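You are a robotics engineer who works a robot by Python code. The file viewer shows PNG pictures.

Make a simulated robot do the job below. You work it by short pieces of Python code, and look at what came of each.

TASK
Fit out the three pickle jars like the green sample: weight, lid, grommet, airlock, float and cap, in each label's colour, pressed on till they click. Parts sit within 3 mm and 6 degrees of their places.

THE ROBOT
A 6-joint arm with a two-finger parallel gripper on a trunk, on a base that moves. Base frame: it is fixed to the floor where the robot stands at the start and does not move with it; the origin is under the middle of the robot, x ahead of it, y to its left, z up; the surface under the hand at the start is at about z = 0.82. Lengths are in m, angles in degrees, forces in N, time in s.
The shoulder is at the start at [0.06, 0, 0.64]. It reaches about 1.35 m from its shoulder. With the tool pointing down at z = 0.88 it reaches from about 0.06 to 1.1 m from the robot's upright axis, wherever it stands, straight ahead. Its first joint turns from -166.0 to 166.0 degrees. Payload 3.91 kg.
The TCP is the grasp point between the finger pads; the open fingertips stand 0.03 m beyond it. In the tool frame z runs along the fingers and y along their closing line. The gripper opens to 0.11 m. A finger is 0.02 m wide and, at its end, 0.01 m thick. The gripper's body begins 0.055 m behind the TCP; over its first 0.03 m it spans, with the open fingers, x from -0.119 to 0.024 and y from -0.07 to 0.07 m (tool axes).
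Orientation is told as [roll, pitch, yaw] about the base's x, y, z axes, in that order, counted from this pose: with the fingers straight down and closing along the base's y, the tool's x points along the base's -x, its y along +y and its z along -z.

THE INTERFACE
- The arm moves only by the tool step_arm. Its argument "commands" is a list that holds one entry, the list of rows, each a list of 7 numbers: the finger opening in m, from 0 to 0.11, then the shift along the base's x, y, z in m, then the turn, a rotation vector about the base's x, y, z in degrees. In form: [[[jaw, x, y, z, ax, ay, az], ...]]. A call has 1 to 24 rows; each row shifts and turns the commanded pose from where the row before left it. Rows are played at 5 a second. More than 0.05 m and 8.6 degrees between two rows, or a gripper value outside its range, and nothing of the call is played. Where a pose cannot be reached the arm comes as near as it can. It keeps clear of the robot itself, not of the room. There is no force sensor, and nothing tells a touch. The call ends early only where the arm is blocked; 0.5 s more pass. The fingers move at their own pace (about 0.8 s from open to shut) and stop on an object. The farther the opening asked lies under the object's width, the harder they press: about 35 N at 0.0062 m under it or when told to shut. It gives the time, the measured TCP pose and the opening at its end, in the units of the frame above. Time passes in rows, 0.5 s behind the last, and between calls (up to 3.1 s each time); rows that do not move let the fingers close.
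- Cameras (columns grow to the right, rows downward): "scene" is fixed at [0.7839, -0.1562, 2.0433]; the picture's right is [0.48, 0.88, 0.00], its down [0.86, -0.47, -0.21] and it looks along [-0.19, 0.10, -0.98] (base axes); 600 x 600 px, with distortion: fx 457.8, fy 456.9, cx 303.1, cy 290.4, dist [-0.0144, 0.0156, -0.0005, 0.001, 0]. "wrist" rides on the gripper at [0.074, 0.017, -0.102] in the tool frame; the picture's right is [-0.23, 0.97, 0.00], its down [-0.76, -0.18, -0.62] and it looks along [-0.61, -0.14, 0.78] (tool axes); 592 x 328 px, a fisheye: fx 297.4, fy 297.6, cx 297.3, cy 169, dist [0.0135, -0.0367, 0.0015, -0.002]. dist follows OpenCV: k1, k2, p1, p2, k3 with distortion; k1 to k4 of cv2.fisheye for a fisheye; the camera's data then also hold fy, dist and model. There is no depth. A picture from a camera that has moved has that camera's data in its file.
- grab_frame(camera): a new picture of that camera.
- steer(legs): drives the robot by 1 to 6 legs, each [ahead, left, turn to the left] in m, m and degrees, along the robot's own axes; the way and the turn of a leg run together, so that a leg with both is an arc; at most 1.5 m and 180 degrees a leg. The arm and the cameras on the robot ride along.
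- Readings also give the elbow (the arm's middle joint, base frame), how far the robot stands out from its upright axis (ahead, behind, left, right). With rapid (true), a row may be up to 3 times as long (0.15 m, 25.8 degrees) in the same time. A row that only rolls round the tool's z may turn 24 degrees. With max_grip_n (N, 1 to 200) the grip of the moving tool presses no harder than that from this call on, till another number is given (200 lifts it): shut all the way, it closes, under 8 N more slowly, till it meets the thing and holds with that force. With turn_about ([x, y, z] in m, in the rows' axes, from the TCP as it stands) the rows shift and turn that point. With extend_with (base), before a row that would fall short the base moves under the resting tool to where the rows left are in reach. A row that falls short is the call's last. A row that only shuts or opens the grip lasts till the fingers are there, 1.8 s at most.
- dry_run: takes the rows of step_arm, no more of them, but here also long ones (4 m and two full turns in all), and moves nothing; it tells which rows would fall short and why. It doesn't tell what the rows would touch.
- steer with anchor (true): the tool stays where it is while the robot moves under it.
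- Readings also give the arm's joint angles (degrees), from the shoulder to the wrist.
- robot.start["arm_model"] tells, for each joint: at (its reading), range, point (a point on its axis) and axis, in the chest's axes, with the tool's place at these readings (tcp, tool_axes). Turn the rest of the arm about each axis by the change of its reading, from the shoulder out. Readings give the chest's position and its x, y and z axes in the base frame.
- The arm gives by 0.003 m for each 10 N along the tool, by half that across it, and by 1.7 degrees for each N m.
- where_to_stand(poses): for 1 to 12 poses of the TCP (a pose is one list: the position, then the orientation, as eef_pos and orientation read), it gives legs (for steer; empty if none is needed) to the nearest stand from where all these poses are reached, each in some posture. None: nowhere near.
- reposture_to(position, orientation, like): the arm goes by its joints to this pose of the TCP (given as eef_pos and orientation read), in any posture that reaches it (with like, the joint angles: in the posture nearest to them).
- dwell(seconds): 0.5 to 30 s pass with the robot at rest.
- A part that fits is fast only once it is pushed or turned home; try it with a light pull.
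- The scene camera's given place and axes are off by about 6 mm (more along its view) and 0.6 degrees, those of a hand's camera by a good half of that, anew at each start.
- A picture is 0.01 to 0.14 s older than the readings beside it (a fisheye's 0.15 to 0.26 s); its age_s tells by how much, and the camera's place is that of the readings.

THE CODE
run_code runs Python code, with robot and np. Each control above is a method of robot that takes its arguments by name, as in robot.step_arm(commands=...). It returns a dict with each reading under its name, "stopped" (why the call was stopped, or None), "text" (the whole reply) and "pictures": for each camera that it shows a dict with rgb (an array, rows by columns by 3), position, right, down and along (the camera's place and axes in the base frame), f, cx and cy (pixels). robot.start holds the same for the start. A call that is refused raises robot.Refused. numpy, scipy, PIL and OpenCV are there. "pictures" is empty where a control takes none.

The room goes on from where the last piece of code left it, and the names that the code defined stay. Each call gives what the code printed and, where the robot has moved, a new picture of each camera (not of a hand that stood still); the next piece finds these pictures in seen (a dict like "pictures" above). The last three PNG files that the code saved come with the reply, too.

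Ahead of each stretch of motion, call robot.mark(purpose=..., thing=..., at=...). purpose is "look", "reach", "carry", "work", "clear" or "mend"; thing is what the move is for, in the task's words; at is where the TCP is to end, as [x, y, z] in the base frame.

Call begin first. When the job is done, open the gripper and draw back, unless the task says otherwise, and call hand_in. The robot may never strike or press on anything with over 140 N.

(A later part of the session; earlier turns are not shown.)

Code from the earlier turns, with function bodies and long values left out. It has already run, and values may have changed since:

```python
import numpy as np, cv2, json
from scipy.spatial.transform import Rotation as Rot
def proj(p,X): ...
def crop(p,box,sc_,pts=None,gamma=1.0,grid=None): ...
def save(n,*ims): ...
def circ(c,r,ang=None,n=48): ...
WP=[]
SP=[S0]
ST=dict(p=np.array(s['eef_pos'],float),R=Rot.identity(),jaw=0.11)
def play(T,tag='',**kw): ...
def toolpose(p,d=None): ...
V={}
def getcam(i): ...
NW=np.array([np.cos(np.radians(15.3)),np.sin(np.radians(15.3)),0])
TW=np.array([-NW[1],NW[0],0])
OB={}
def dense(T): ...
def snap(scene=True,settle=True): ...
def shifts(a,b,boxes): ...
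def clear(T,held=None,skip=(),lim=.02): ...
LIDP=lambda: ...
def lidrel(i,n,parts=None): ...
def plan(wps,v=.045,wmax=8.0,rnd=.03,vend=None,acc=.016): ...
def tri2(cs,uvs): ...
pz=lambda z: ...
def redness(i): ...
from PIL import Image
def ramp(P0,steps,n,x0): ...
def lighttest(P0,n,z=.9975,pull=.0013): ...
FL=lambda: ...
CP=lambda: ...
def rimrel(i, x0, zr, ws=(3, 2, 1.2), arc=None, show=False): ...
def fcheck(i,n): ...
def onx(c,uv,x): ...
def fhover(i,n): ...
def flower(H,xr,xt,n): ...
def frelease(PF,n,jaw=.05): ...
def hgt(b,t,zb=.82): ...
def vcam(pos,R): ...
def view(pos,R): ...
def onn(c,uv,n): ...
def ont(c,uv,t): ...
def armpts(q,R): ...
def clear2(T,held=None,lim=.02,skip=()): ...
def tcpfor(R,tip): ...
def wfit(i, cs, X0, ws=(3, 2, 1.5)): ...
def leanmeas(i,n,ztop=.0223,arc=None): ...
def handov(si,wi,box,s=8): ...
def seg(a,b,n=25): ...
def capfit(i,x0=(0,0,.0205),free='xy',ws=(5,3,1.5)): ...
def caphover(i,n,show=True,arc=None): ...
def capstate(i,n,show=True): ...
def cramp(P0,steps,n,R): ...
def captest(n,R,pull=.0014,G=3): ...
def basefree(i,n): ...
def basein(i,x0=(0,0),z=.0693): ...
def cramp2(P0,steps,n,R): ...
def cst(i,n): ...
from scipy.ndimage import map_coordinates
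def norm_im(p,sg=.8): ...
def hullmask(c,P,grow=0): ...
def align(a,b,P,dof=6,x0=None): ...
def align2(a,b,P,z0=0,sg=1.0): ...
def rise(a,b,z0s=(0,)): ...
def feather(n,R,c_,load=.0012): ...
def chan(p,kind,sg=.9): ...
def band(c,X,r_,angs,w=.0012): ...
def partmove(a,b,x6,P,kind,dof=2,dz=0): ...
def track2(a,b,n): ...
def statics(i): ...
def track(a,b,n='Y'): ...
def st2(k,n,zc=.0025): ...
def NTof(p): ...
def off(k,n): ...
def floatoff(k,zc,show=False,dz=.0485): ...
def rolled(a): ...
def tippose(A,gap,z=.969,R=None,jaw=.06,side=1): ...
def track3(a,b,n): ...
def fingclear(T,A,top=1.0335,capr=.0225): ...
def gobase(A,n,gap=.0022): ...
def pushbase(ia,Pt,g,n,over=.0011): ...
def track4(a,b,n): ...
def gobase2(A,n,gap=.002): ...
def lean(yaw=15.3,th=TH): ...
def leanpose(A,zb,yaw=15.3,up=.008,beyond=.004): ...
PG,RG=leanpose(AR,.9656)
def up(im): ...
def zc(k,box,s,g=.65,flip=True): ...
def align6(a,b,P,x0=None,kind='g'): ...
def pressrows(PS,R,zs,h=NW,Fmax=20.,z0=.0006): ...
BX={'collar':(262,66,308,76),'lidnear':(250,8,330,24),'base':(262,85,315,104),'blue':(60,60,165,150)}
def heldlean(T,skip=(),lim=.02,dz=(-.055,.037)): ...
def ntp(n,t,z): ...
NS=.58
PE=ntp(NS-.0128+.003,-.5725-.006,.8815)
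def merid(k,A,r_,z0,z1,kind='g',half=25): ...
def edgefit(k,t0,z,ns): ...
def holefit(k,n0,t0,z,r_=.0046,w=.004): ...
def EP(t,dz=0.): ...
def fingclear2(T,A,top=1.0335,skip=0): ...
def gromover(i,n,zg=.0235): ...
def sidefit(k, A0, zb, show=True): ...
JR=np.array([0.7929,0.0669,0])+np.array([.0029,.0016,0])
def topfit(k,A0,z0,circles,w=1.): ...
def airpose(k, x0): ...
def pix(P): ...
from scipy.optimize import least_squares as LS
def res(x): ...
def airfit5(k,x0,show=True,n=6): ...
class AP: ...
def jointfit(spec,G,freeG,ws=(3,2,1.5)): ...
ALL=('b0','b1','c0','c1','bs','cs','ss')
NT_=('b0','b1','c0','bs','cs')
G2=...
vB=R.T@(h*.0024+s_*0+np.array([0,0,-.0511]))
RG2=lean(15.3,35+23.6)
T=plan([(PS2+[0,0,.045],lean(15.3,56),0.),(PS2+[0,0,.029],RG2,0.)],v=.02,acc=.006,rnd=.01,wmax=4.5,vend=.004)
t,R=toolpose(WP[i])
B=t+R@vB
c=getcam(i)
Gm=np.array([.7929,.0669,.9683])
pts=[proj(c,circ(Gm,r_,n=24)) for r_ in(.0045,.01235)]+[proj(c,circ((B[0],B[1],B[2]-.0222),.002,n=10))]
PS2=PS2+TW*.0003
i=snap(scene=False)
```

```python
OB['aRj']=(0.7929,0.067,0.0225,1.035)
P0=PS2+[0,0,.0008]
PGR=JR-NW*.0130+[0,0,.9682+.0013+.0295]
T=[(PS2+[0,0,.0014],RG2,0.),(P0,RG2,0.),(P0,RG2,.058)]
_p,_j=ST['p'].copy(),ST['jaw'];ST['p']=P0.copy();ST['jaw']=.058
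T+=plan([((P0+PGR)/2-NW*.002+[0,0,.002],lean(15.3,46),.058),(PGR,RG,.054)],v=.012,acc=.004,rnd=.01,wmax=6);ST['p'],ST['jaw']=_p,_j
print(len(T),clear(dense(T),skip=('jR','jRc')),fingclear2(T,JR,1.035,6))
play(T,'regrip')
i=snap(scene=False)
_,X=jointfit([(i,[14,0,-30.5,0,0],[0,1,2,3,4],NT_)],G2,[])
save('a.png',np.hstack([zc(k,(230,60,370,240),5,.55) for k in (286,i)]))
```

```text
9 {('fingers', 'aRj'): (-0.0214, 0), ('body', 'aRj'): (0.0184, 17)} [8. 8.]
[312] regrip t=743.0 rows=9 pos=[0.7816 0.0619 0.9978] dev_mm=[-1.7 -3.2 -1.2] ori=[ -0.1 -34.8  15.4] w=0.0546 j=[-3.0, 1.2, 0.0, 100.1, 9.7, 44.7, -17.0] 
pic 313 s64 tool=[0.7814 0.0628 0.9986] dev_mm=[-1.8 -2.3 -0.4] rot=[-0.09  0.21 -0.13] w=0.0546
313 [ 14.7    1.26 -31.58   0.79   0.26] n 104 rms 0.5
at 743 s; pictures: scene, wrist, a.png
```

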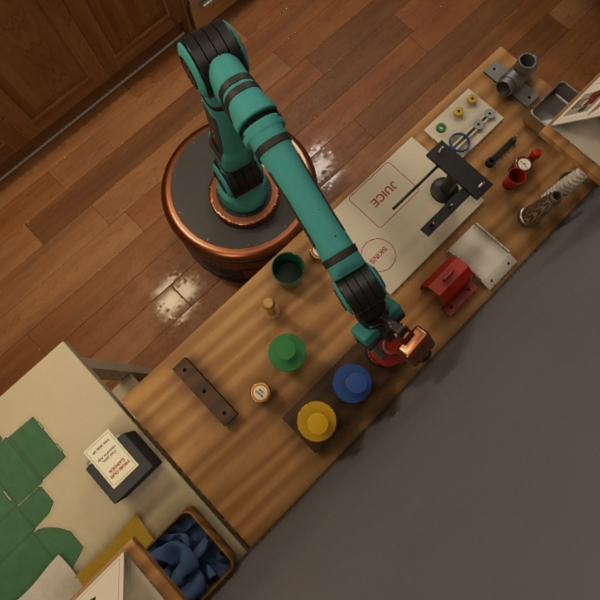

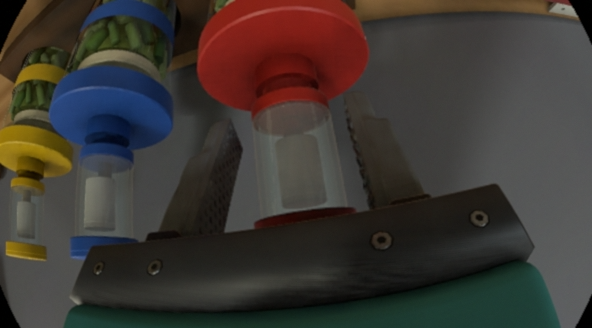

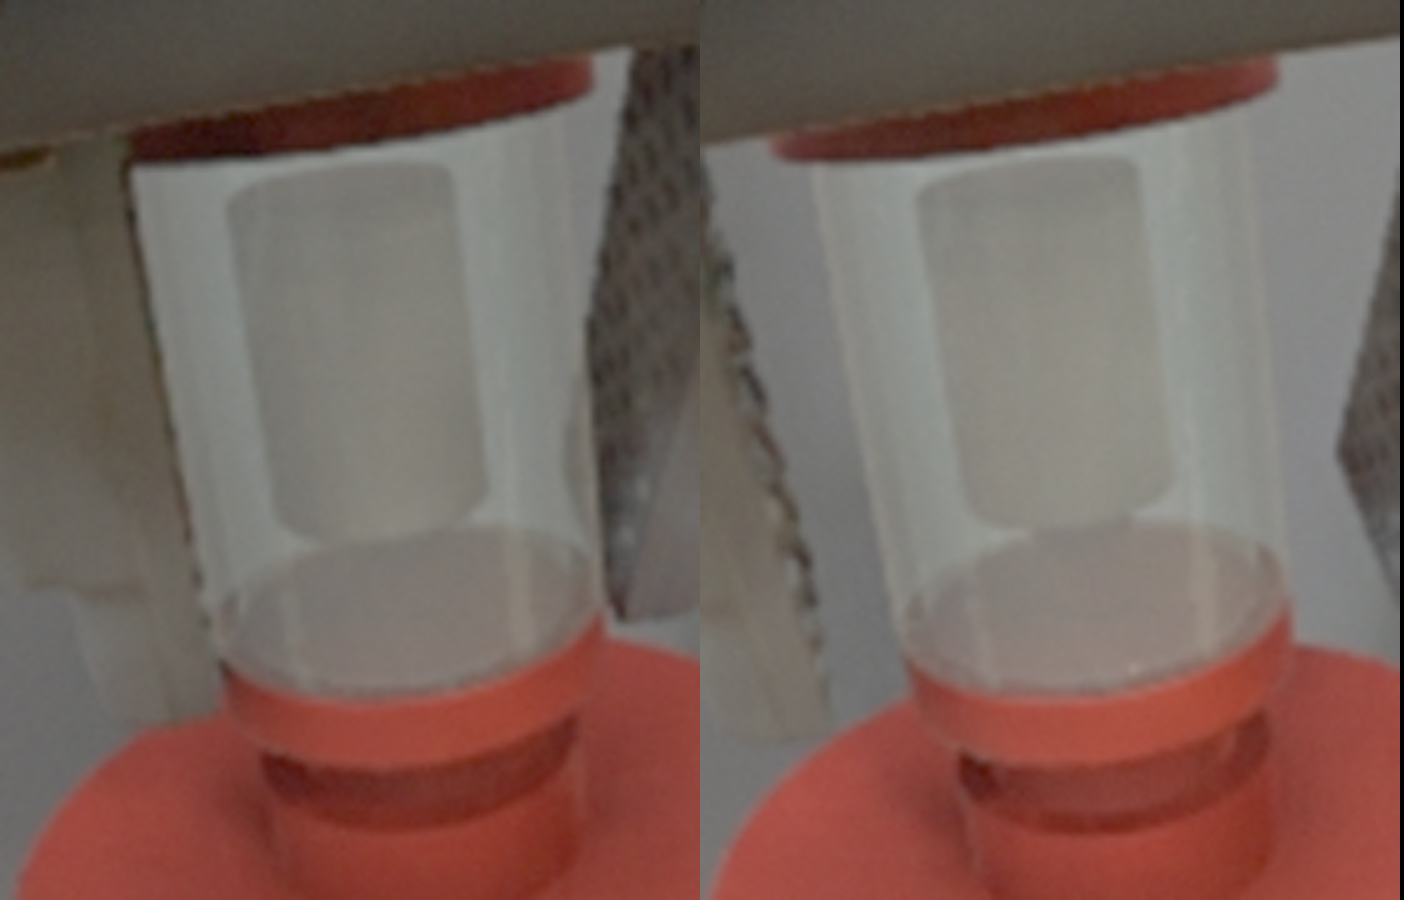

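```python
class FP(AP):
    def __init__(s,k,xa):
        AP.__init__(s,k);s.xa=np.array(xa,float);s.fa=s.frame
        def frame(x):
            O,u,v,w=s.fa(s.xa);Q=Rot.from_rotvec(np.radians(x[3])*v+np.radians(x[4])*u).as_matrix()
            return O+(u*x[0]+v*x[1]+w*(x[2]+34))*1e-3,Q@u,Q@v,Q@w
        s.frame=frame
        def ring(x,z,r_,a):
            O,u,v,w=frame(x);return O+w*z+r_*(np.outer(np.cos(a),u)+np.outer(np.sin(a),v))
        s.ring=ring
    def curves(s,x,G):
        O,u,v,w=s.frame(x);d=s.c['position']-O;a0=np.arctan2(d@v,d@u);A=lambda hf:a0+np.radians(np.linspace(-hf,hf,21))
        hi=(s.c['position']-O)@w>G['hf']/2
        C=dict(f0=s.ring(x,-G['hf']/2,G['rf'],A(65)),f1=s.ring(x,G['hf']/2,G['rf'],A(65)+(np.pi if hi else 0)))
        for sg in(-1,1):C['fs%d'%sg]=s.sil(x,np.linspace(-.012,.012,21),G['rf'],sg)
        return {n:proj(s.c,P) for n,P in C.items()}
    def edges(s,x,G,w,use):
        E={}
        for n,q in s.curves(x,G).items():
            tg=np.gradient(q,axis=0);nr=np.c_[-tg[:,1],tg[:,0]];nr/=np.linalg.norm(nr,axis=1)[:,None];us=np.arange(-w,w+.01,.1);P=q[:,None]+nr[:,None]*us[None,:,None]
            v=np.array([map_coordinates(s.im[ch],P[...,::-1].reshape(-1,2).T,order=3,prefilter=False,mode='nearest').reshape(len(q),-1) for ch in range(3)])
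            from scipy.ndimage import uniform_filter1d
            d=np.linalg.norm(uniform_filter1d(np.gradient(v,axis=2),3,axis=1),axis=0);j=d.argmax(1)
            E[n]=(P[np.arange(len(q)),j],nr,(j>0)&(j<len(us)-1)&(d.max(1)>.008))
        return E
GF=dict(rf=.0099,hf=.030)
def floatfit(k,xa,free=(0,1),x0=(0,0,0,0,0),G=None,freeG=(),show=None,ws=(4,2.5,1.5)):
    a=FP(k,xa);x=np.array(x0,float);G=dict(G or GF);free=list(free)
    for w in ws:
        E=a.edges(x,G,w,None)
        def un(v):
            y=x.copy();y[free]=v[:len(free)];g=dict(G);g.update({n:v[len(free)+j]*1e-3 for j,n in enumerate(freeG)});return y,g
        o=LS(lambda v:a.res(*un(v),E),np.r_[x[free],[G[n]*1e3 for n in freeG]],loss='soft_l1',f_scale=.3);x,G=un(o.x)
    r=a.res(x,G,E);print('float',k,np.round(x,2),{n:round(float(G[n])*1e3,2) for n in freeG},'n',len(r),'rms',round(float(np.sqrt(np.mean(np.minimum(r*r,1)))),2))
    if show:save(show,up(crop(WP[k],(240,80,360,230),6,pts=list(a.curves(x,G).values()),gamma=.6)))
    return x,G
XA={}
for k,x0 in((285,[21.5,0,-41.1,0,0]),(286,[14,0,-31.4,0,0]),(289,[14,0,-31.4,0,0]),(296,[14,0,-31.4,0,0]),(306,[21,1.5,-40.7,0,0]),(313,[14.7,1.26,-31.6,0,0])):
    XA[k]=jointfit([(k,x0,[0,1,2],NT_)],G2,[])[1][0]
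for k in(285,286,289,296,306): floatfit(k,XA[k],(1,2),freeG=('rf','hf'),show='b.png' if k==286 else None)
floatfit(313,XA[313],(1,2),freeG=('rf','hf'),show='a.png')
print(floatoff(282,.0163),floatoff(278,.018))
```

```text
285 [ 21.51  -0.05 -41.14   0.     0.  ] n 120 rms 0.37
286 [ 13.79  -0.09 -31.38   0.     0.  ] n 81 rms 0.53
289 [ 13.91  -0.06 -31.31   0.     0.  ] n 83 rms 0.47
296 [ 13.92  -0.25 -31.2    0.     0.  ] n 87 rms 0.49
306 [ 21.06   1.45 -40.71   0.     0.  ] n 123 rms 0.39
313 [ 14.44   1.24 -31.15   0.     0.  ] n 105 rms 0.51
float 285 [ 0.    0.68 -1.15  0.    0.  ] {'rf': 9.98, 'hf': 28.88} n 76 rms 0.4
float 286 [ 0.    0.93 -0.02  0.    0.  ] {'rf': 10.08, 'hf': 31.46} n 81 rms 0.32
float 289 [0.   1.01 0.14 0.   0.  ] {'rf': 10.1, 'hf': 31.66} n 80 rms 0.32
float 296 [ 0.    1.09 -0.02  0.    0.  ] {'rf': 10.07, 'hf': 31.65} n 81 rms 0.36
float 306 [ 0.    0.94 -1.23  0.    0.  ] {'rf': 9.97, 'hf': 29.14} n 73 rms 0.42
float 313 [0.   0.6  0.43 0.   0.  ] {'rf': 9.91, 'hf': 30.8} n 80 rms 0.34
[-3.2  2.  13.5] [-3.4  3.  14.1]
at 743 s; pictures: b.png, a.png
```

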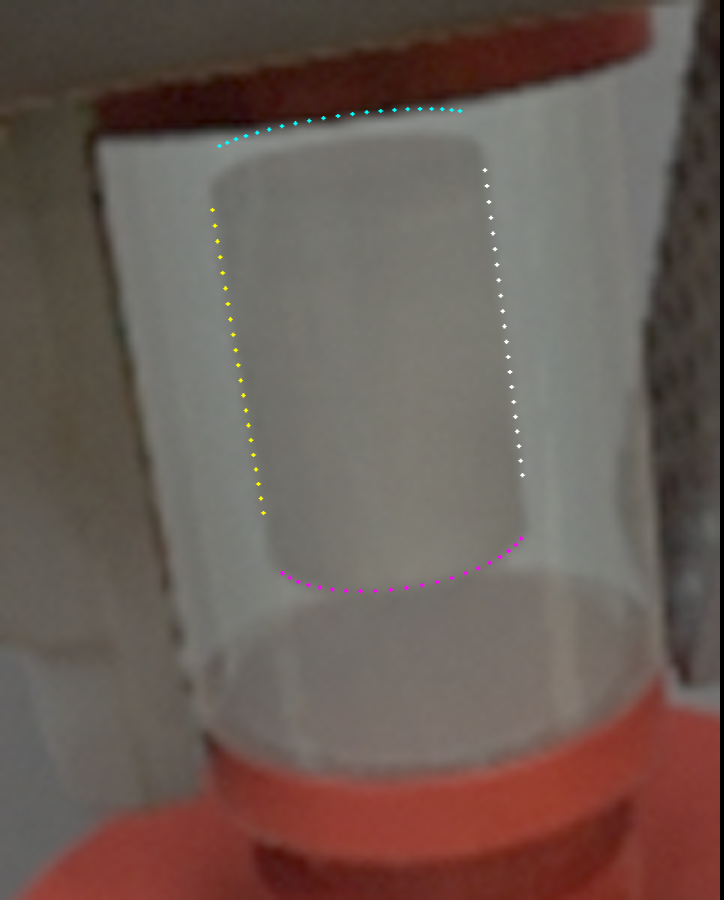

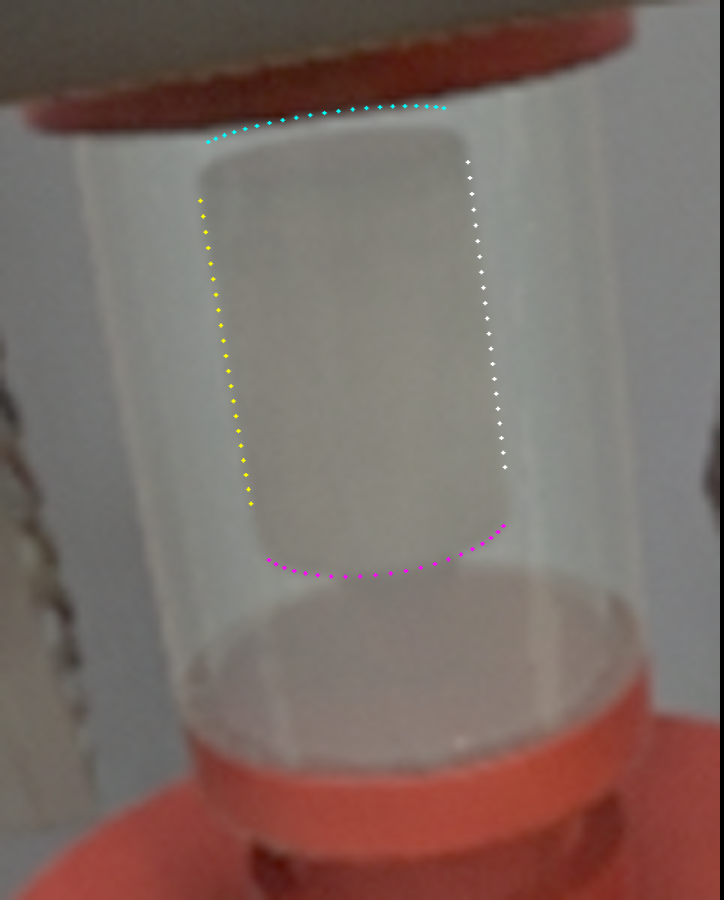

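```python
GF=dict(rf=.0100,hf=.0297)
for k in(286,289,296,313): floatfit(k,XA[k],(1,2),x0=(0,.8,-.8,0,0),freeG=('rf','hf'),ws=(2,1.5,1.2))
def floattop(k,n,show=None,dzs=0):
    X,rel,q=lidrel(k,n,LIDP()[:3]);t,R=toolpose(WP[k]);c=getcam(k);im=np.sqrt(WP[k]['rgb'].astype(float))
    def best(X0,z,r_,angs,rng,pol=None):
        v=c['position'][:2]-X0[:2];a=np.arctan2(v[1],v[0])+np.radians(angs);B=None
        def sc(dn,dt):
            A=X0[:2]+NW[:2]*dn+TW[:2]*dt;f=lambda r:np.array([map_coordinates(im[...,ch],proj(c,np.c_[A[0]+r*np.cos(a),A[1]+r*np.sin(a),np.full(len(a),z)])[:,::-1].T,order=1) for ch in range(3)])
            d=f(r_-.0005)-f(r_+.0005);return np.linalg.norm(d.mean(1)) if pol is None else (d*np.array(pol)[:,None]).sum(0).mean()
        _,a_,b_=max((sc(u,v_),u,v_) for u in np.arange(-rng,rng+1e-6,.0004) for v_ in np.arange(-rng,rng+1e-6,.0004))
        s,a_,b_=max((sc(a_+u,b_+v_),a_+u,b_+v_) for u in np.arange(-.0004,.00041,.0001) for v_ in np.arange(-.0004,.00041,.0001))
        return np.r_[X0[:2]+NW[:2]*a_+TW[:2]*b_,z],s
    Bc,s1=best(X,X[2]+.0278+dzs,.0188,np.arange(-70,71,5.),.002)
    Fc,s2=best(Bc,X[2]+.0395+dzs,.0100,np.arange(-65,66,5.),.004,(1,1,1))
    print(k,'float n,t offset mm',np.round(np.array(NTof(Fc-Bc))*1e3,1),round(s1,2),round(s2,2))
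    if show:
        q=proj(c,[Bc])[0].astype(int);save(show,crop(WP[k],(q[0]-55,q[1]-50,q[0]+55,q[1]+50),7,pts=[proj(c,circ(Bc,.0188,n=40)),proj(c,circ(Fc,.01,n=30))],gamma=.7))
for k in(269,270,276,283):floattop(k,'R','a.png' if k==283 else None)
for k in(267,268):floattop(k,'B','b.png')
```

```text
float 286 [ 0.    0.94 -0.98  0.    0.  ] {'rf': 10.07, 'hf': 29.54} n 83 rms 0.13
float 289 [ 0.    1.01 -0.91  0.    0.  ] {'rf': 10.09, 'hf': 29.57} n 82 rms 0.13
float 296 [ 0.    1.1  -1.07  0.    0.  ] {'rf': 10.06, 'hf': 29.52} n 83 rms 0.17
float 313 [ 0.    0.61 -0.35  0.    0.  ] {'rf': 9.91, 'hf': 29.19} n 78 rms 0.17
269 float n,t offset mm [0.2 0.5] 3.78 3.47
270 float n,t offset mm [0.5 0.4] 3.88 3.41
276 float n,t offset mm [0.2 0.3] 3.75 3.18
283 float n,t offset mm [0.1 0.3] 3.72 3.1
267 float n,t offset mm [-2.1 -1.5] 3.22 2.46
268 float n,t offset mm [-2.1 -1.5] 3.37 2.7
at 743 s; pictures: a.png, b.png
```

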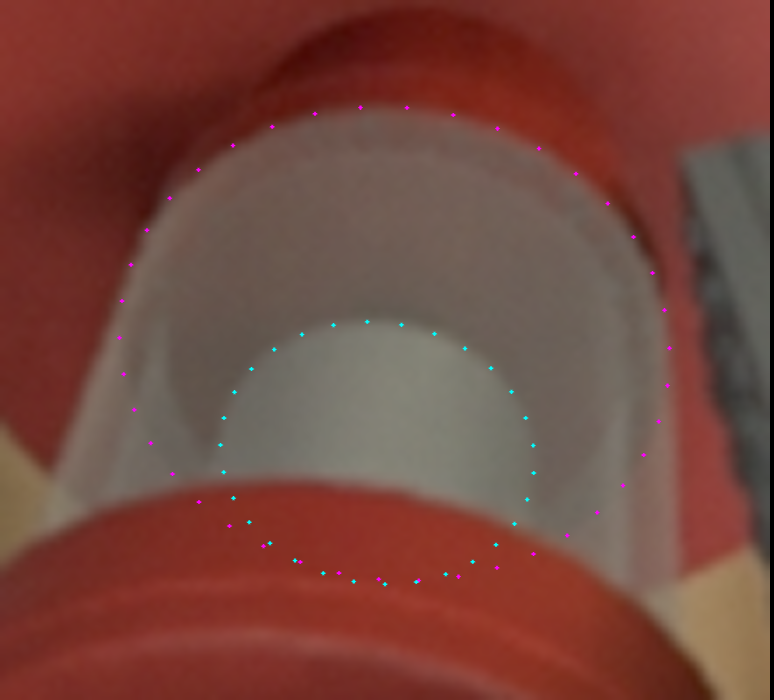

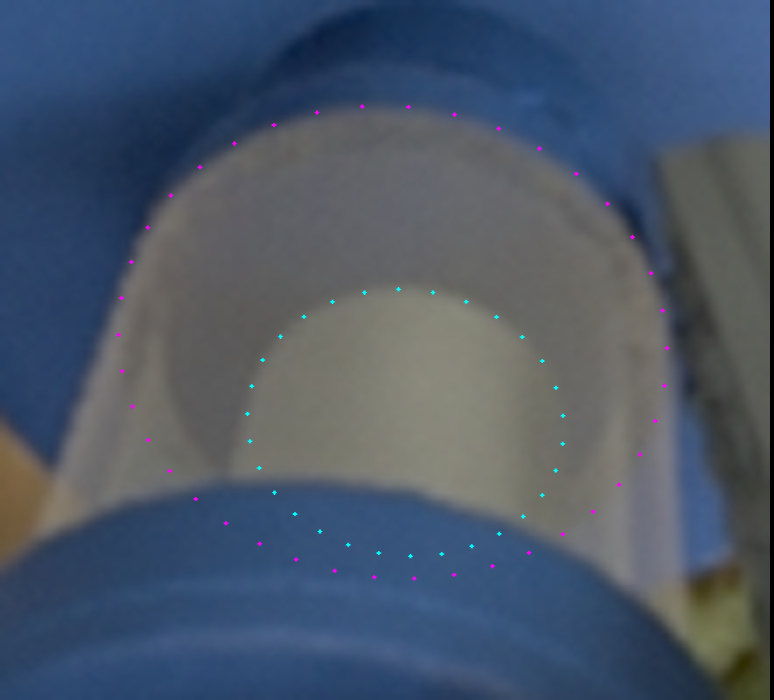

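```python
PGR=PGR+TW*.0007
robot.mark(purpose='work',thing='red airlock',at=list(np.round(PGR,3)))
play([(PGR,RG,.044),(PGR,RG,0.)],'lean grip',max_grip_n=4)
i0=snap(scene=False)
jointfit([(i0,[14,0,-31,0,0],[0,1,2],NT_)],G2,[])
play(pressrows(PGR,RG,(0,-.001,-.002,-.003,-.004,-.005,-.0058,-.0058,-.0058),Fmax=18,z0=-.0006),'press aR',max_grip_n=9)
i=snap(scene=False,settle=False)
shifts(i0,i,BX);print(merid(i,np.array([.7929,.0669]),.0158,.955,.963))
save('a.png',np.hstack([zc(k,(240,40,340,130),5,.55) for k in (289,i0,i)]))
```

```text
[313] lean grip t=745.4 rows=2 pos=[0.7793 0.0623 0.999 ] dev_mm=[-3.8 -3.4  0. ] ori=[  0.4 -34.9  14.9] w=0.0377 j=[-3.0, 1.1, 0.0, 100.2, 10.3, 44.7, -17.2] 
pic 314 s64 tool=[0.7788 0.0632 0.9995] dev_mm=[-4.3 -2.6  0.5] rot=[ 0.28  0.23 -0.15] w=0.0377
314 [ 15.21  -0.42 -31.38   0.     0.  ] n 82 rms 0.55
[314] press aR t=747.8 rows=9 pos=[0.7798 0.063  0.9973] dev_mm=[-4.3 -3.   4.1] ori=[  0.3 -35.1  15. ] w=0.0375 j=[-3.0, 1.2, 0.0, 100.3, 10.3, 44.3, -17.3] 
pic 315 s64 tool=[0.7801 0.0639 0.9973] dev_mm=[-4.  -2.2  4.1] rot=[ 0.25  0.04 -0.11] w=0.0375
314 315 [('collar', array([1.71, 1.25])), ('lidnear', array([0.07, 1.19])), ('base', array([-0.31,  0.08])), ('blue', array([-0.92,  1.13]))]
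[(0.959, -3.1)]
at 748 s; pictures: scene, wrist, a.png
```

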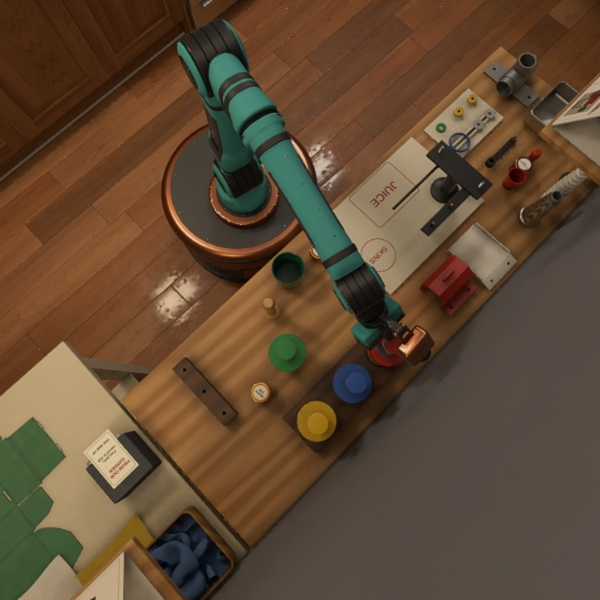

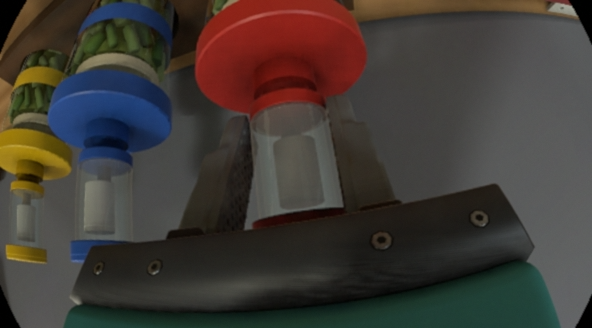

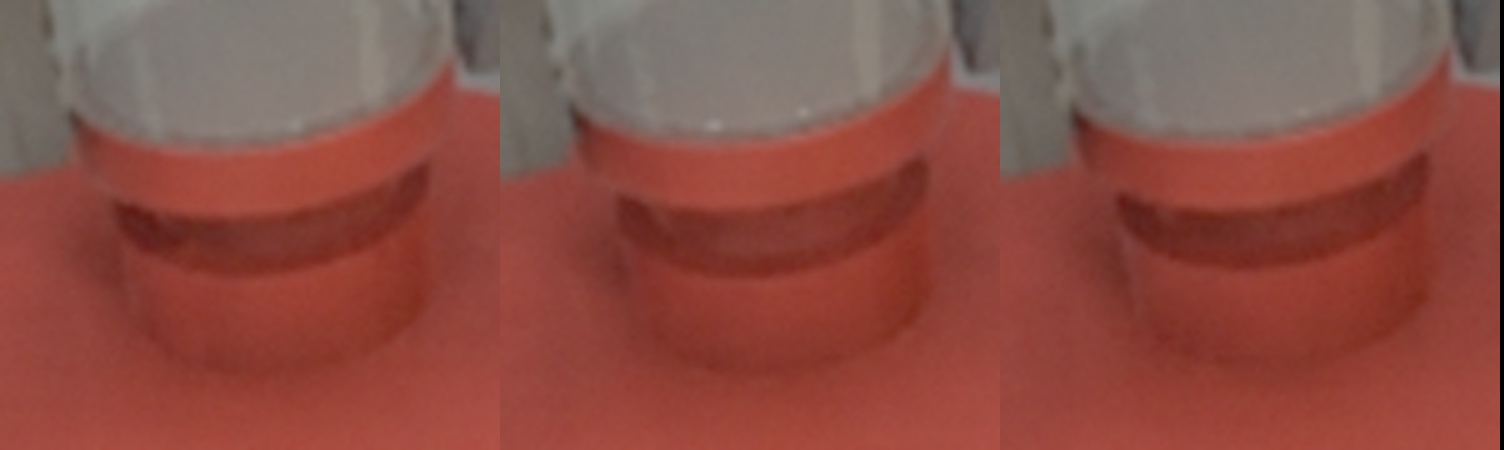

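```python
z0=-.0014
T=[(PGR+[0,0,z]+NW*(z0-z)*.23,RG,0.) for z in (-.0045,-.003,-.0016,-.0006,.0002)]
play(T,'light pull',max_grip_n=9)
i2=snap(scene=False)
shifts(315,i2,BX)
save('a.png',np.hstack([zc(k,(240,40,340,130),6,.55) for k in (315,i2)]))
```

```text
[315] light pull t=749.2 rows=5 pos=[0.7791 0.0634 1.0003] dev_mm=[-3.6 -2.2  1.1] ori=[  0.4 -34.8  14.9] w=0.0375 j=[-3.0, 1.1, 0.0, 100.2, 10.3, 44.8, -17.2] 
pic 316 s64 tool=[0.7796 0.0642 0.9993] dev_mm=[-3.2 -1.4  0.1] rot=[ 0.25  0.33 -0.11] w=0.0375
315 316 [('collar', array([-0.14, -2.52])), ('lidnear', array([ 0.12, -1.8 ])), ('base', array([-0.01, -0.01])), ('blue', array([ 1.14, -1.48]))]
at 750 s; pictures: scene, wrist, a.png
```

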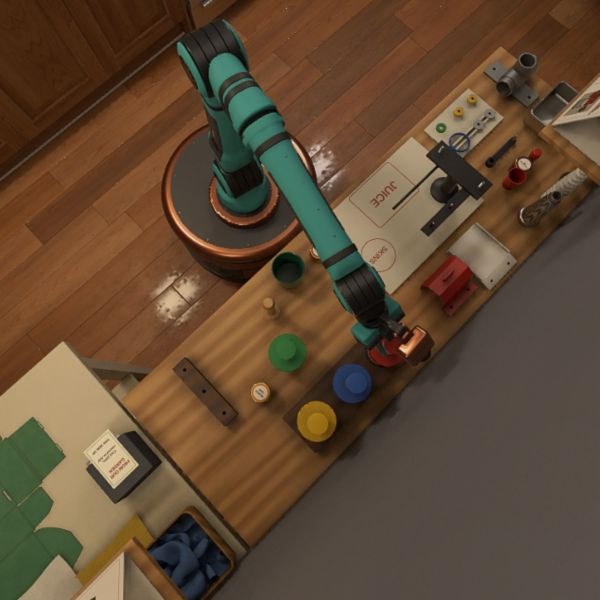

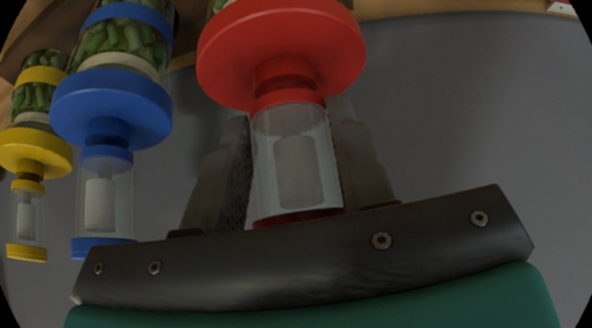

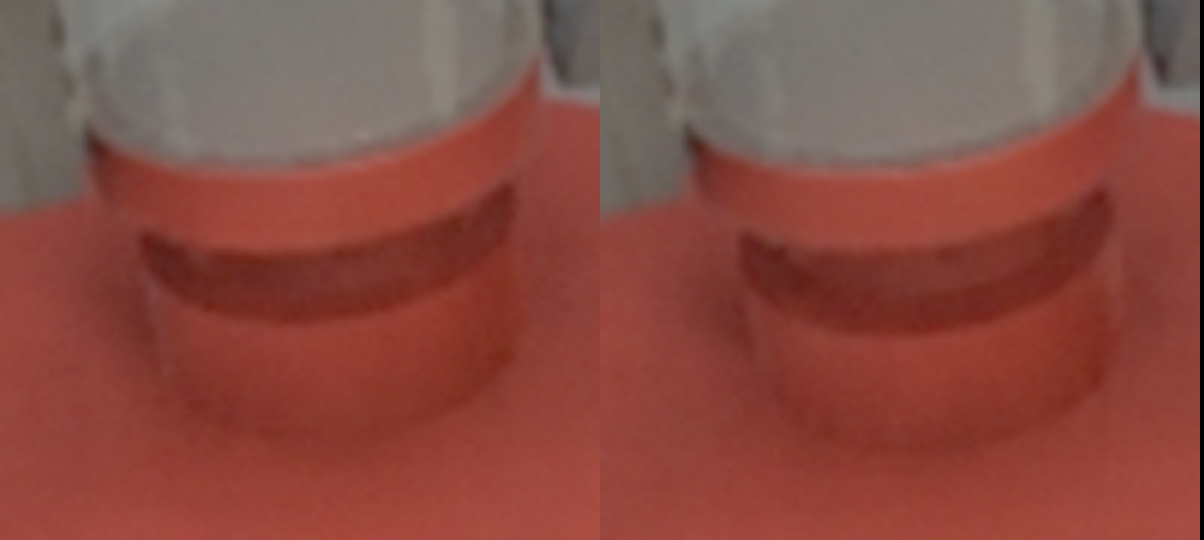

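```python
for a,b in((269,276),(270,276),(269,270),(276,283),(272,273),(273,274),(274,275)):
    try: track4(a,b,'R')
    except Exception as ex: print(a,b,ex)
def rel2(a,b,n):
    # base against collar foot and lid rim, by plain image shifts
    c=getcam(a);X=lidrel(a,n,LIDP()[:3])[0];x=rise(a,b)
    col=partmove(a,b,x,band(c,X,.0158,np.arange(120,241,3.),.001),'g');lid=partmove(a,b,x,band(c,X,V['rl'],np.arange(90,271,2.),.002),'c')
    bs=partmove(a,b,x,band(c,np.r_[X[:2],X[2]+.0278],.0188,np.arange(110,251,2.),.001),'c')
    print('    lid',lid,'collar foot',col,'base',bs,'base-lid',np.round(bs-lid,2))
for a,b in((269,276),(269,270),(274,275),(276,277)):rel2(a,b,'R')
for a,b in((241,242),(244,245),(245,246),(246,247),(247,248),(248,249),(249,250),(251,252),(252,253),(257,258),(265,266)):rel2(a,b,'B')
```

```text
269 276 cmd 0.0 pose 0.62 moved [ 0.94 -0.58  0.26] rot [ 0.17  0.04 -0.15] 0.34
      hand n,t [ 0.76 -0.8 ] lid [-0.11 -0.  ] base [-0.19 -0.13] float [-0.24 -0.18] cap skirt [ 0.58 -1.11]
270 276 cmd 0.0 pose 0.23 moved [-2.17 -1.5   0.38] rot [ 0.24 -0.1  -0.14] 0.29
      hand n,t [-2.49 -0.87] lid [-0.48 -0.14] base [-0.52 -0.22] float [-0.61 -0.22] cap skirt [-0.4  -0.69]
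269 270 cmd 0.0 pose 0.4 moved [ 3.09  0.74 -0.04] rot [-0.07  0.14 -0.05] 0.41
      hand n,t [ 3.17 -0.1 ] lid [ 0.29 -0.04] base [ 0.3  -0.06] float [ 0.31 -0.08] cap skirt [2.34 2.03]
276 283 cmd 0.0 pose -0.4 moved [ 0.62 -0.39  0.05] rot [-0.15  0.24 -0.04] 0.23
      hand n,t [ 0.5  -0.54] lid [0.26 0.06] base [ 0.42 -0.43] float [ 0.38 -0.38] cap skirt [ 0.48 -0.33]
272 273 cmd -21.5 pose -21.53 moved [ -0.84  -0.52 -21.26] rot [ 0.12 -0.04 -0.01] 2.15
      hand n,t [-0.95 -0.28] lid [-0.43 -0.33] base [-0.4  -0.26] float [-0.46 -1.19] cap skirt [-0.22 -0.27]
273 274 cmd 14.5 pose 14.17 moved [ 0.71 -0.45 14.11] rot [-0.03  0.31 -0.02] 1.01
      hand n,t [ 0.57 -0.62] lid [ 0.43 -0.21] base [ 0.36 -0.26] float [-0.54 -2.6 ] cap skirt [ 0.31 -0.89]
274 275 cmd -1.0 pose -0.97 moved [ 0.09  0.16 -1.85] rot [-0.01 -0.02 -0.01] 0.47
      hand n,t [0.13 0.13] lid [-0.07  0.01] base [-0.23  0.09] float [ 0.03 -0.32] cap skirt [-0.04 -0.3 ]
269 276 cmd 0.0 pose 0.62 moved [ 0.94 -0.58  0.26] rot [ 0.17  0.04 -0.15] 0.34
    lid [-0.1  -0.02] collar foot [-0.13 -0.02] base [-0.17 -0.15] base-lid [-0.07 -0.13]
269 270 cmd 0.0 pose 0.4 moved [ 3.09  0.74 -0.04] rot [-0.07  0.14 -0.05] 0.41
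    lid [ 0.27 -0.  ] collar foot [ 0.05 -0.03] base [ 0.32 -0.07] base-lid [ 0.05 -0.07]
274 275 cmd -1.0 pose -0.97 moved [ 0.09  0.16 -1.85] rot [-0.01 -0.02 -0.01] 0.47
    lid [-0.08  0.01] collar foot [0.04 0.09] base [-0.21  0.07] base-lid [-0.13  0.06]
276 277 cmd 0.0 pose -0.22 moved [2.34 0.88 0.33] rot [-0.04  0.04  0.02] 0.38
    lid [0.29 0.15] collar foot [0.24 0.1 ] base [1.03 0.02] base-lid [ 0.74 -0.13]
241 242 cmd -6.3 pose -4.56 moved [-0.46 -0.49 -3.16] rot [ 0.03 -0.14 -0.01] 0.54
    lid [-0.09 -0.15] collar foot [-0.13  0.01] base [-0.24 -0.14] base-lid [-0.15  0.01]
244 245 cmd -1.8 pose -2.68 moved [-0.05  0.19 -1.99] rot [-0.03 -0.01  0.02] 0.41
    lid [0.   0.01] collar foot [-0.12  0.08] base [0.09 0.04] base-lid [0.09 0.03]
245 246 cmd 0.0 pose -4.63 moved [ 0.44 -0.37 -4.4 ] rot [-0.02  0.17 -0.03] 0.67
    lid [-0.01  0.01] collar foot [-0.18  0.13] base [-0.05 -0.04] base-lid [-0.04 -0.05]
246 247 cmd 0.0 pose 0.86 moved [-0.11  0.25  0.3 ] rot [-0.12 -0.04  0.  ] 0.25
    lid [ 0.09 -0.03] collar foot [ 0.12 -0.09] base [ 0.05 -0.03] base-lid [-0.04  0.  ]
247 248 cmd 1.76 pose 1.21 moved [-0.05 -0.07  1.91] rot [0.05 0.03 0.01] 0.41
    lid [-0.01 -0.09] collar foot [-0.08 -0.19] base [-0.04 -0.08] base-lid [-0.03  0.01]
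248 249 cmd -10.46 pose -4.17 moved [-0.59  0.12 -4.23] rot [-0.05 -0.11  0.02] 0.59
    lid [-0.07  0.08] collar foot [-0.1  0.2] base [-0.35  0.1 ] base-lid [-0.28  0.02]
249 250 cmd -1.8 pose -1.35 moved [-0.13  0.12 -1.9 ] rot [-0.02 -0.02  0.  ] 0.38
    lid [-0.03 -0.02] collar foot [-0.05 -0.07] base [-0.01  0.08] base-lid [0.02 0.1 ]
251 252 cmd 0.0 pose -0.0 moved [0.18 0.58 0.34] rot [-0.12 -0.2   0.01] 0.37
    lid [-0.07  0.11] collar foot [-0.16 -0.03] base [0.03 0.05] base-lid [ 0.1  -0.06]
252 253 cmd 1.28 pose 0.51 moved [0.3  0.35 0.48] rot [0.01 0.02 0.02] 0.24
    lid [0.08 0.05] collar foot [-0.03  0.08] base [0.37 0.45] base-lid [0.29 0.4 ]
257 258 cmd -1.0 pose -1.12 moved [ 0.02  0.55 -1.37] rot [0.22 0.22 0.  ] 0.52
    lid [ 0.05 -0.01] collar foot [-0.22 -0.05] base [-0.05 -0.33] base-lid [-0.1  -0.32]
265 266 cmd -1.0 pose -0.53 moved [ 0.65  0.28 -0.98] rot [-0.01  0.01 -0.01] 0.39
    lid [ 0.04 -0.05] collar foot [-0.16 -0.23] base [-0.21 -0.34] base-lid [-0.25 -0.29]
at 750 s; pictures: none, as the robot has not moved
```

```python
OB.pop('aRj',None)
def toedge(hj=NW,extra=None):
    P0=ST['p'].copy();R0=ST['R']
    wps=[(P0+[0,0,.075],R0,0.),(P0-hj*.04-TW*.03+[0,0,.125],R0,0.),(PE+TW*.03+[0,0,.24],RG,0.),(PE-TW*.004+[0,0,.10],RG,0.),(PE-TW*.003+[0,0,.03],RG,0.),(PE+[0,0,.004],RG,0.)]
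    T=[(P0+[0,0,.003],R0,0.)];_p=ST['p'];ST['p']=T[0][0].copy();T+=plan(wps,v=.045,acc=.011,rnd=.05,vend=.006);ST['p']=_p
    return T
def edgecheck():
    i=snap(scene=False);t,R=toolpose(WP[i]);X=jointfit([(i,[14,0,-31.4,0,0],[0,1,2],NT_)],G2,[])[1][0]
    te=edgefit(i,-.561,.848,np.arange(NS-.055,NS-.015,.002));ta=NTof(t)[1]+X[1]*1e-3;print('edge',te,'axis t',round(ta,4),'gap',round((te-ta-.0125)*1e3,1),'flange bottom z',round(t[2]+(X[2]+1)*1e-3-.0086,4))
    return i,X,te-ta-.0125
robot.mark(purpose='mend',thing='red grommet',at=list(np.round(PE,3)))
T=toedge();print(len(T),clear(dense(T),skip=('jR','jRc')),heldlean(dense(T),skip=('jR','jRc')))
play(T,'to rack edge',max_grip_n=16)
i,X,g=edgecheck();save('a.png',zc(i,(222,22,362,232),4,.55))
```

```text
23 {('fingers', 'rack4'): (0.0078, 45), ('fingers', 'rack5'): (0.0111, 45)} {'rack4': (0.0025, 45), 'rack5': (0.0038, 45), 'rack3': (0.0139, 45), 'rack6': (0.0171, 45)}
[316] to rack edge t=755.4 rows=23 pos=[ 0.6989 -0.4088  0.885 ] dev_mm=[-3.7 -1.3 -0.5] ori=[  0.1 -34.9  15.3] w=0.0374 j=[40.0, 10.7, 0.0, 100.8, 36.3, 52.7, -73.7] 
pic 317 s64 tool=[ 0.6983 -0.4083  0.8858] dev_mm=[-4.3 -0.7  0.3] rot=[ 0.04  0.13 -0.02] w=0.0374
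317 [ 15.29  -0.04 -31.23   0.     0.  ] n 84 rms 0.39
edge -0.5602 axis t -0.5781 gap 5.4 flange bottom z 0.8469
at 756 s; pictures: scene, wrist, a.png
```

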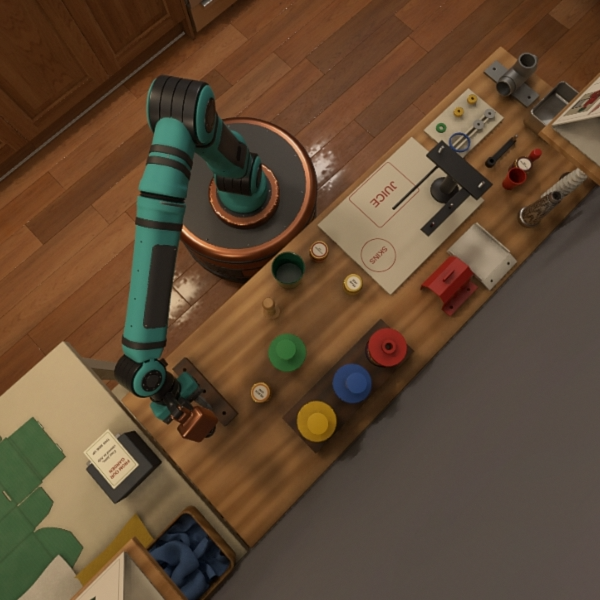

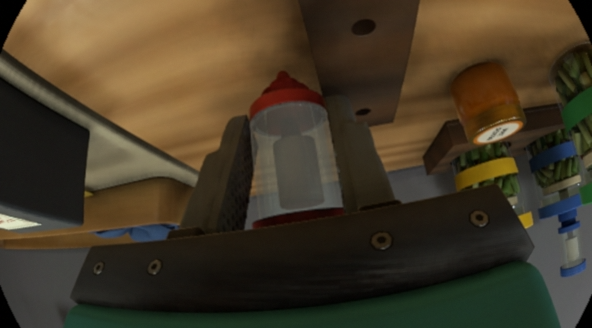

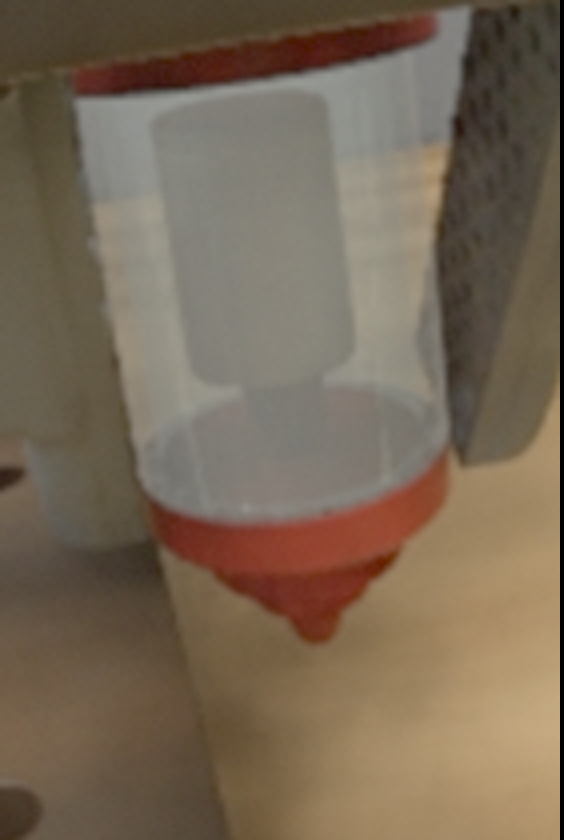

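```python
def strip1(dt=0.,dz=0.):
    E=lambda t,d=0.:EP(t+dt,d)+[0,0,dz]
    play([(E(-.578,.002),RG,0.),(E(-.5765),RG,0.),(E(-.574),RG,0.),(E(-.572),RG,0.),(E(-.570),RG,0.),(E(-.5675),RG,0.),(E(-.5673),RG,0.)]+[(E(-.5673,d),RG,0.) for d in (.0013,.0026,.0038)],'lean, draw up',max_grip_n=200)
    i=snap(scene=False,settle=False)
    play([(E(-.5673,d),RG,0.) for d in (.0048,.0058,.0066,.0072)],'draw up');j=snap(scene=False,settle=False)
    save('a.png',np.hstack([zc(k,(242,52,342,132),5,.5) for k in (i-1,i,j)]))
def strip2(dt=0.,dz=0.):
    E=lambda t,d=0.:EP(t+dt,d)+[0,0,dz]
    play([(E(-.5685,.0062),RG,0.),(E(-.570,.0050),RG,0.),(E(-.5714,.004),RG,0.),(E(-.5714,.002),RG,0.),(E(-.5714,0.),RG,0.),(E(-.5716,-.0005),RG,0.),(E(-.573,-.0005),RG,0.),(E(-.5745,-.0005),RG,0.),(E(-.5755,-.0005),RG,0.)],'ease, lower')
    i=snap(scene=False);save('a.png',zc(i,(222,22,362,232),4,.55));return i
strip1()
```

```text
[317] lean, draw up t=758.1 rows=10 pos=[ 0.6969 -0.4025  0.8812] dev_mm=[-2.1 -5.6 -3.9] ori=[ -1.2 -34.8  15.4] w=0.037 j=[39.3, 9.8, 0.0, 102.2, 35.8, 50.9, -73.3] 
pic 318 s64 tool=[ 0.6972 -0.4024  0.8821] dev_mm=[-1.8 -5.5 -3. ] rot=[-0.97  0.   -0.61] w=0.037
[318] draw up t=759.0 rows=4 pos=[ 0.6961 -0.4012  0.8831] dev_mm=[-2.2 -4.1 -5.4] ori=[ -1.2 -34.8  15.4] w=0.037 j=[39.4, 9.7, 0.0, 102.0, 35.8, 51.2, -73.3] 
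pic 319 s64 tool=[ 0.6968 -0.401   0.884 ] dev_mm=[-1.5 -3.9 -4.5] rot=[-0.98 -0.02 -0.56] w=0.037
at 759 s; pictures: scene, wrist, a.png
```

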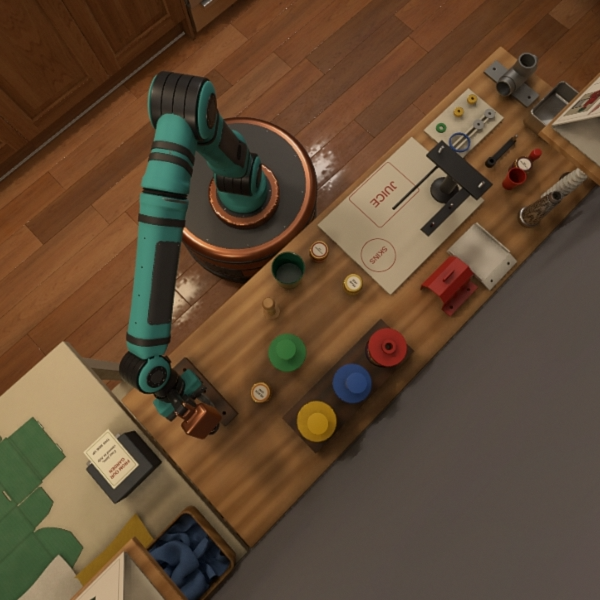

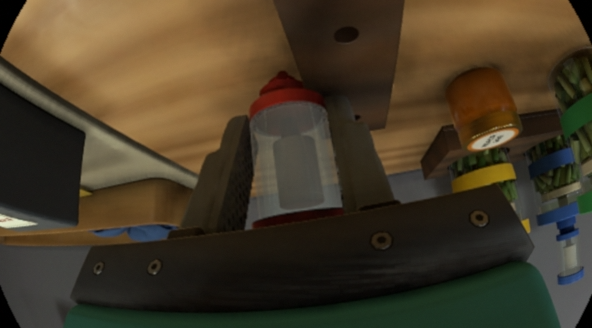

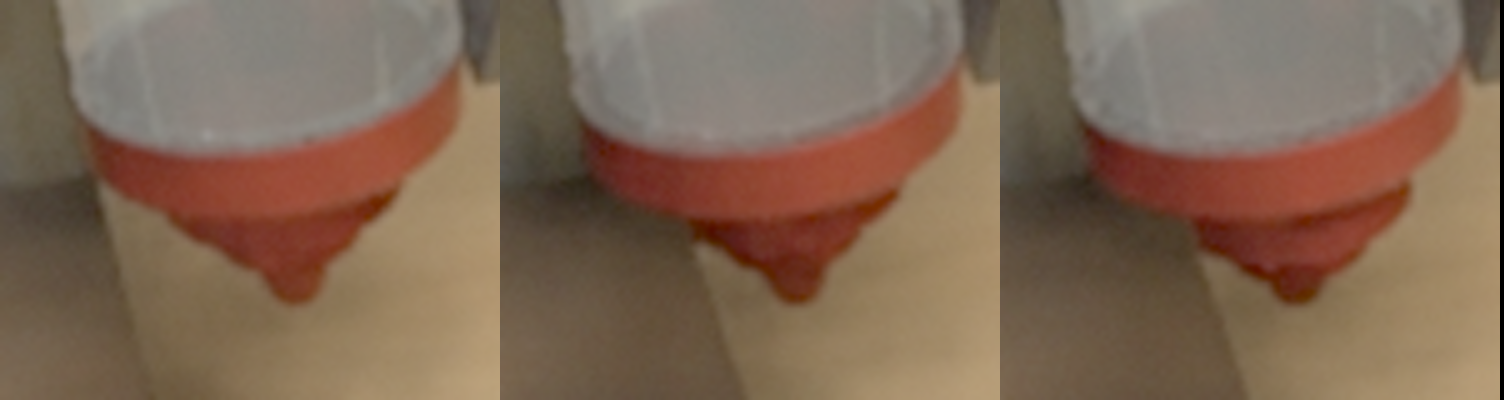

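```python
i=strip2()
for k,n in((37,'R'),(38,'R'),(98,'R'),(99,'R'),(141,'R'),(142,'R'),(143,'R'),(301,'R'),(302,'R'),(304,'R'),(305,'R'),(42,'Y'),(45,'Y'),(46,'Y'),(50,'B'),(51,'B')):
    try: print(k,end=' ');gromover(k,n)
    except Exception as ex: print(k,ex)
```

```text
[319] ease, lower t=761.2 rows=9 pos=[ 0.6981 -0.4077  0.8804] dev_mm=[-3.8 -3.1 -0.4] ori=[  0.2 -34.8  15.1] w=0.037 j=[39.9, 10.7, 0.0, 101.2, 36.5, 52.3, -73.9] 
pic 320 s64 tool=[ 0.6982 -0.4067  0.8812] dev_mm=[-3.7 -2.1  0.4] rot=[ 0.11  0.22 -0.09] w=0.037
37 lid [0.7936 0.0674 0.9464] [ 0.0014 -0.0001  0.0426] 0.4 grommet [ 0.0005 -0.0001  0.0235] 0.32 lid-grommet [ 0.82 -0.02 19.07]
38 lid [0.7932 0.0682 0.9465] [ 0.0013 -0.0001  0.0426] 0.35 grommet [ 0.0005 -0.0001  0.0235] 0.36 lid-grommet [ 0.78  0.04 19.14]
98 lid [0.7946 0.069  0.9479] [ 0.0009 -0.      0.042 ] 0.36 grommet [ 0.0003 -0.0001  0.0235] 0.48 lid-grommet [ 0.63  0.12 18.52]
99 lid [0.7932 0.0684 0.9465] [0.0009 0.0001 0.0447] 0.41 grommet [0.0014 0.0001 0.0235] 0.31 lid-grommet [-0.55 -0.04 21.21]
141 lid [0.7932 0.0687 0.9458] [ 0.0005 -0.0001  0.0432] 0.42 grommet [ 0.0007 -0.      0.0235] 0.42 lid-grommet [-0.25 -0.05 19.71]
142 lid [0.7933 0.0688 0.946 ] [ 0.0007 -0.      0.0429] 0.43 grommet [0.0004 0.0001 0.0235] 0.39 lid-grommet [ 0.24 -0.18 19.44]
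143 lid [0.7934 0.0686 0.9464] [0.0009 0.0001 0.0441] 0.48 grommet [ 0.0012 -0.0002  0.0235] 0.33 lid-grommet [-0.31  0.32 20.6 ]
301 lid [0.7926 0.0681 0.9459] [ 0.     -0.0002  0.0439] 0.39 grommet [-0.0007  0.0001  0.0235] 0.4 lid-grommet [ 0.66 -0.23 20.41]
302 lid [0.7928 0.0669 0.9464] [-0.0004  0.      0.0429] 0.36 grommet [-0.0005  0.0001  0.0235] 0.36 lid-grommet [ 0.2  -0.11 19.44]
304 lid [0.7927 0.0669 0.9464] [-0.0003  0.      0.0429] 0.35 grommet [-0.0006  0.0002  0.0235] 0.24 lid-grommet [ 0.25 -0.2  19.42]
305 lid [0.7927 0.0669 0.9464] [-0.0004  0.      0.0429] 0.39 grommet [-0.0007  0.0002  0.0235] 0.39 lid-grommet [ 0.28 -0.15 19.42]
42 lid [ 0.8598 -0.1628  0.9468] [-0.      0.0001  0.0418] 0.28 grommet [-0.0007 -0.0004  0.0235] 0.35 lid-grommet [ 0.67  0.55 18.27]
45 lid [ 0.859  -0.1635  0.9464] [-0.0005  0.0002  0.0422] 0.34 grommet [-0.001  -0.0003  0.0235] 0.43 lid-grommet [ 0.53  0.5  18.74]
46 lid [ 0.8601 -0.1639  0.9482] [-0.0006  0.0001  0.0424] 0.33 grommet [-0.001  -0.0004  0.0235] 0.41 lid-grommet [ 0.44  0.49 18.89]
50 lid [ 0.8258 -0.0475  0.9464] [-0.0141 -0.0002  0.0426] 0.13 grommet [-0.      0.0004  0.0235] 0.5 lid-grommet [-14.07  -0.59  19.07]
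51 lid [ 0.8257 -0.0488  0.948 ] [-0.0141  0.      0.0424] 0.2 grommet [-0.      0.0006  0.0235] 0.39 lid-grommet [-14.12  -0.58  18.95]
at 762 s; pictures: scene, wrist, a.png
```

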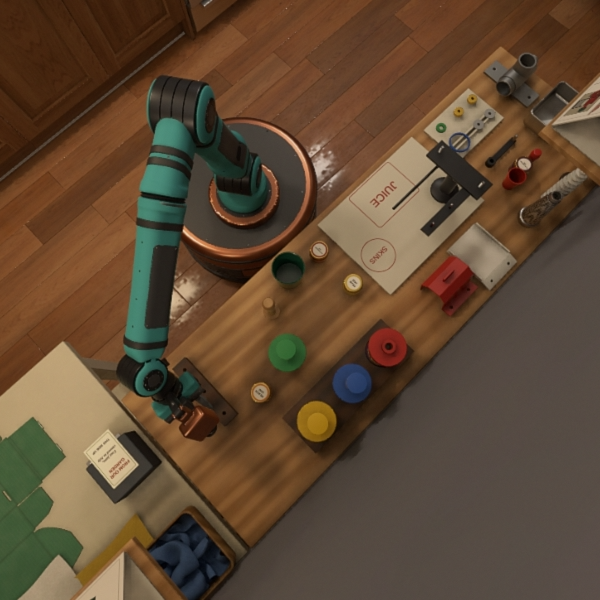

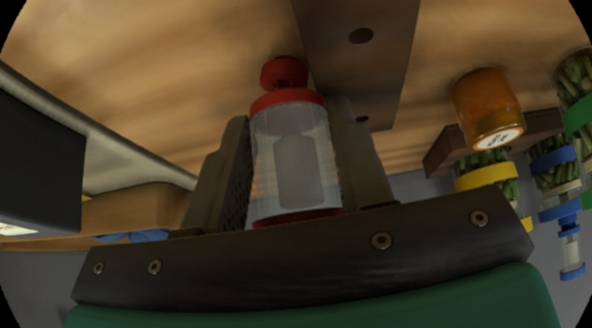

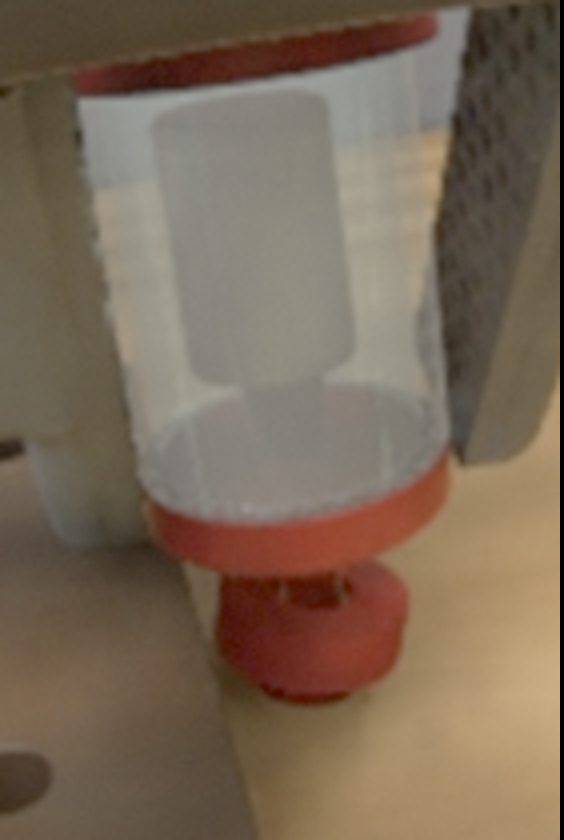

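```python
import inspect
snap(scene=True, settle=False)
k=len(WP)-1
print(k)
Image.fromarray(WP[k]['rgb']).resize((1184,656),Image.BICUBIC).rotate(180).save('w.png')
Image.fromarray(SP[-1]['rgb']).resize((1200,1200),Image.BICUBIC).save('s.png')
```

```text
pic 321 s65 tool=[ 0.6982 -0.4067  0.8812] dev_mm=[-3.7 -2.1  0.4] rot=[ 0.11  0.22 -0.09] w=0.037
321
at 762 s; pictures: w.png, s.png
```

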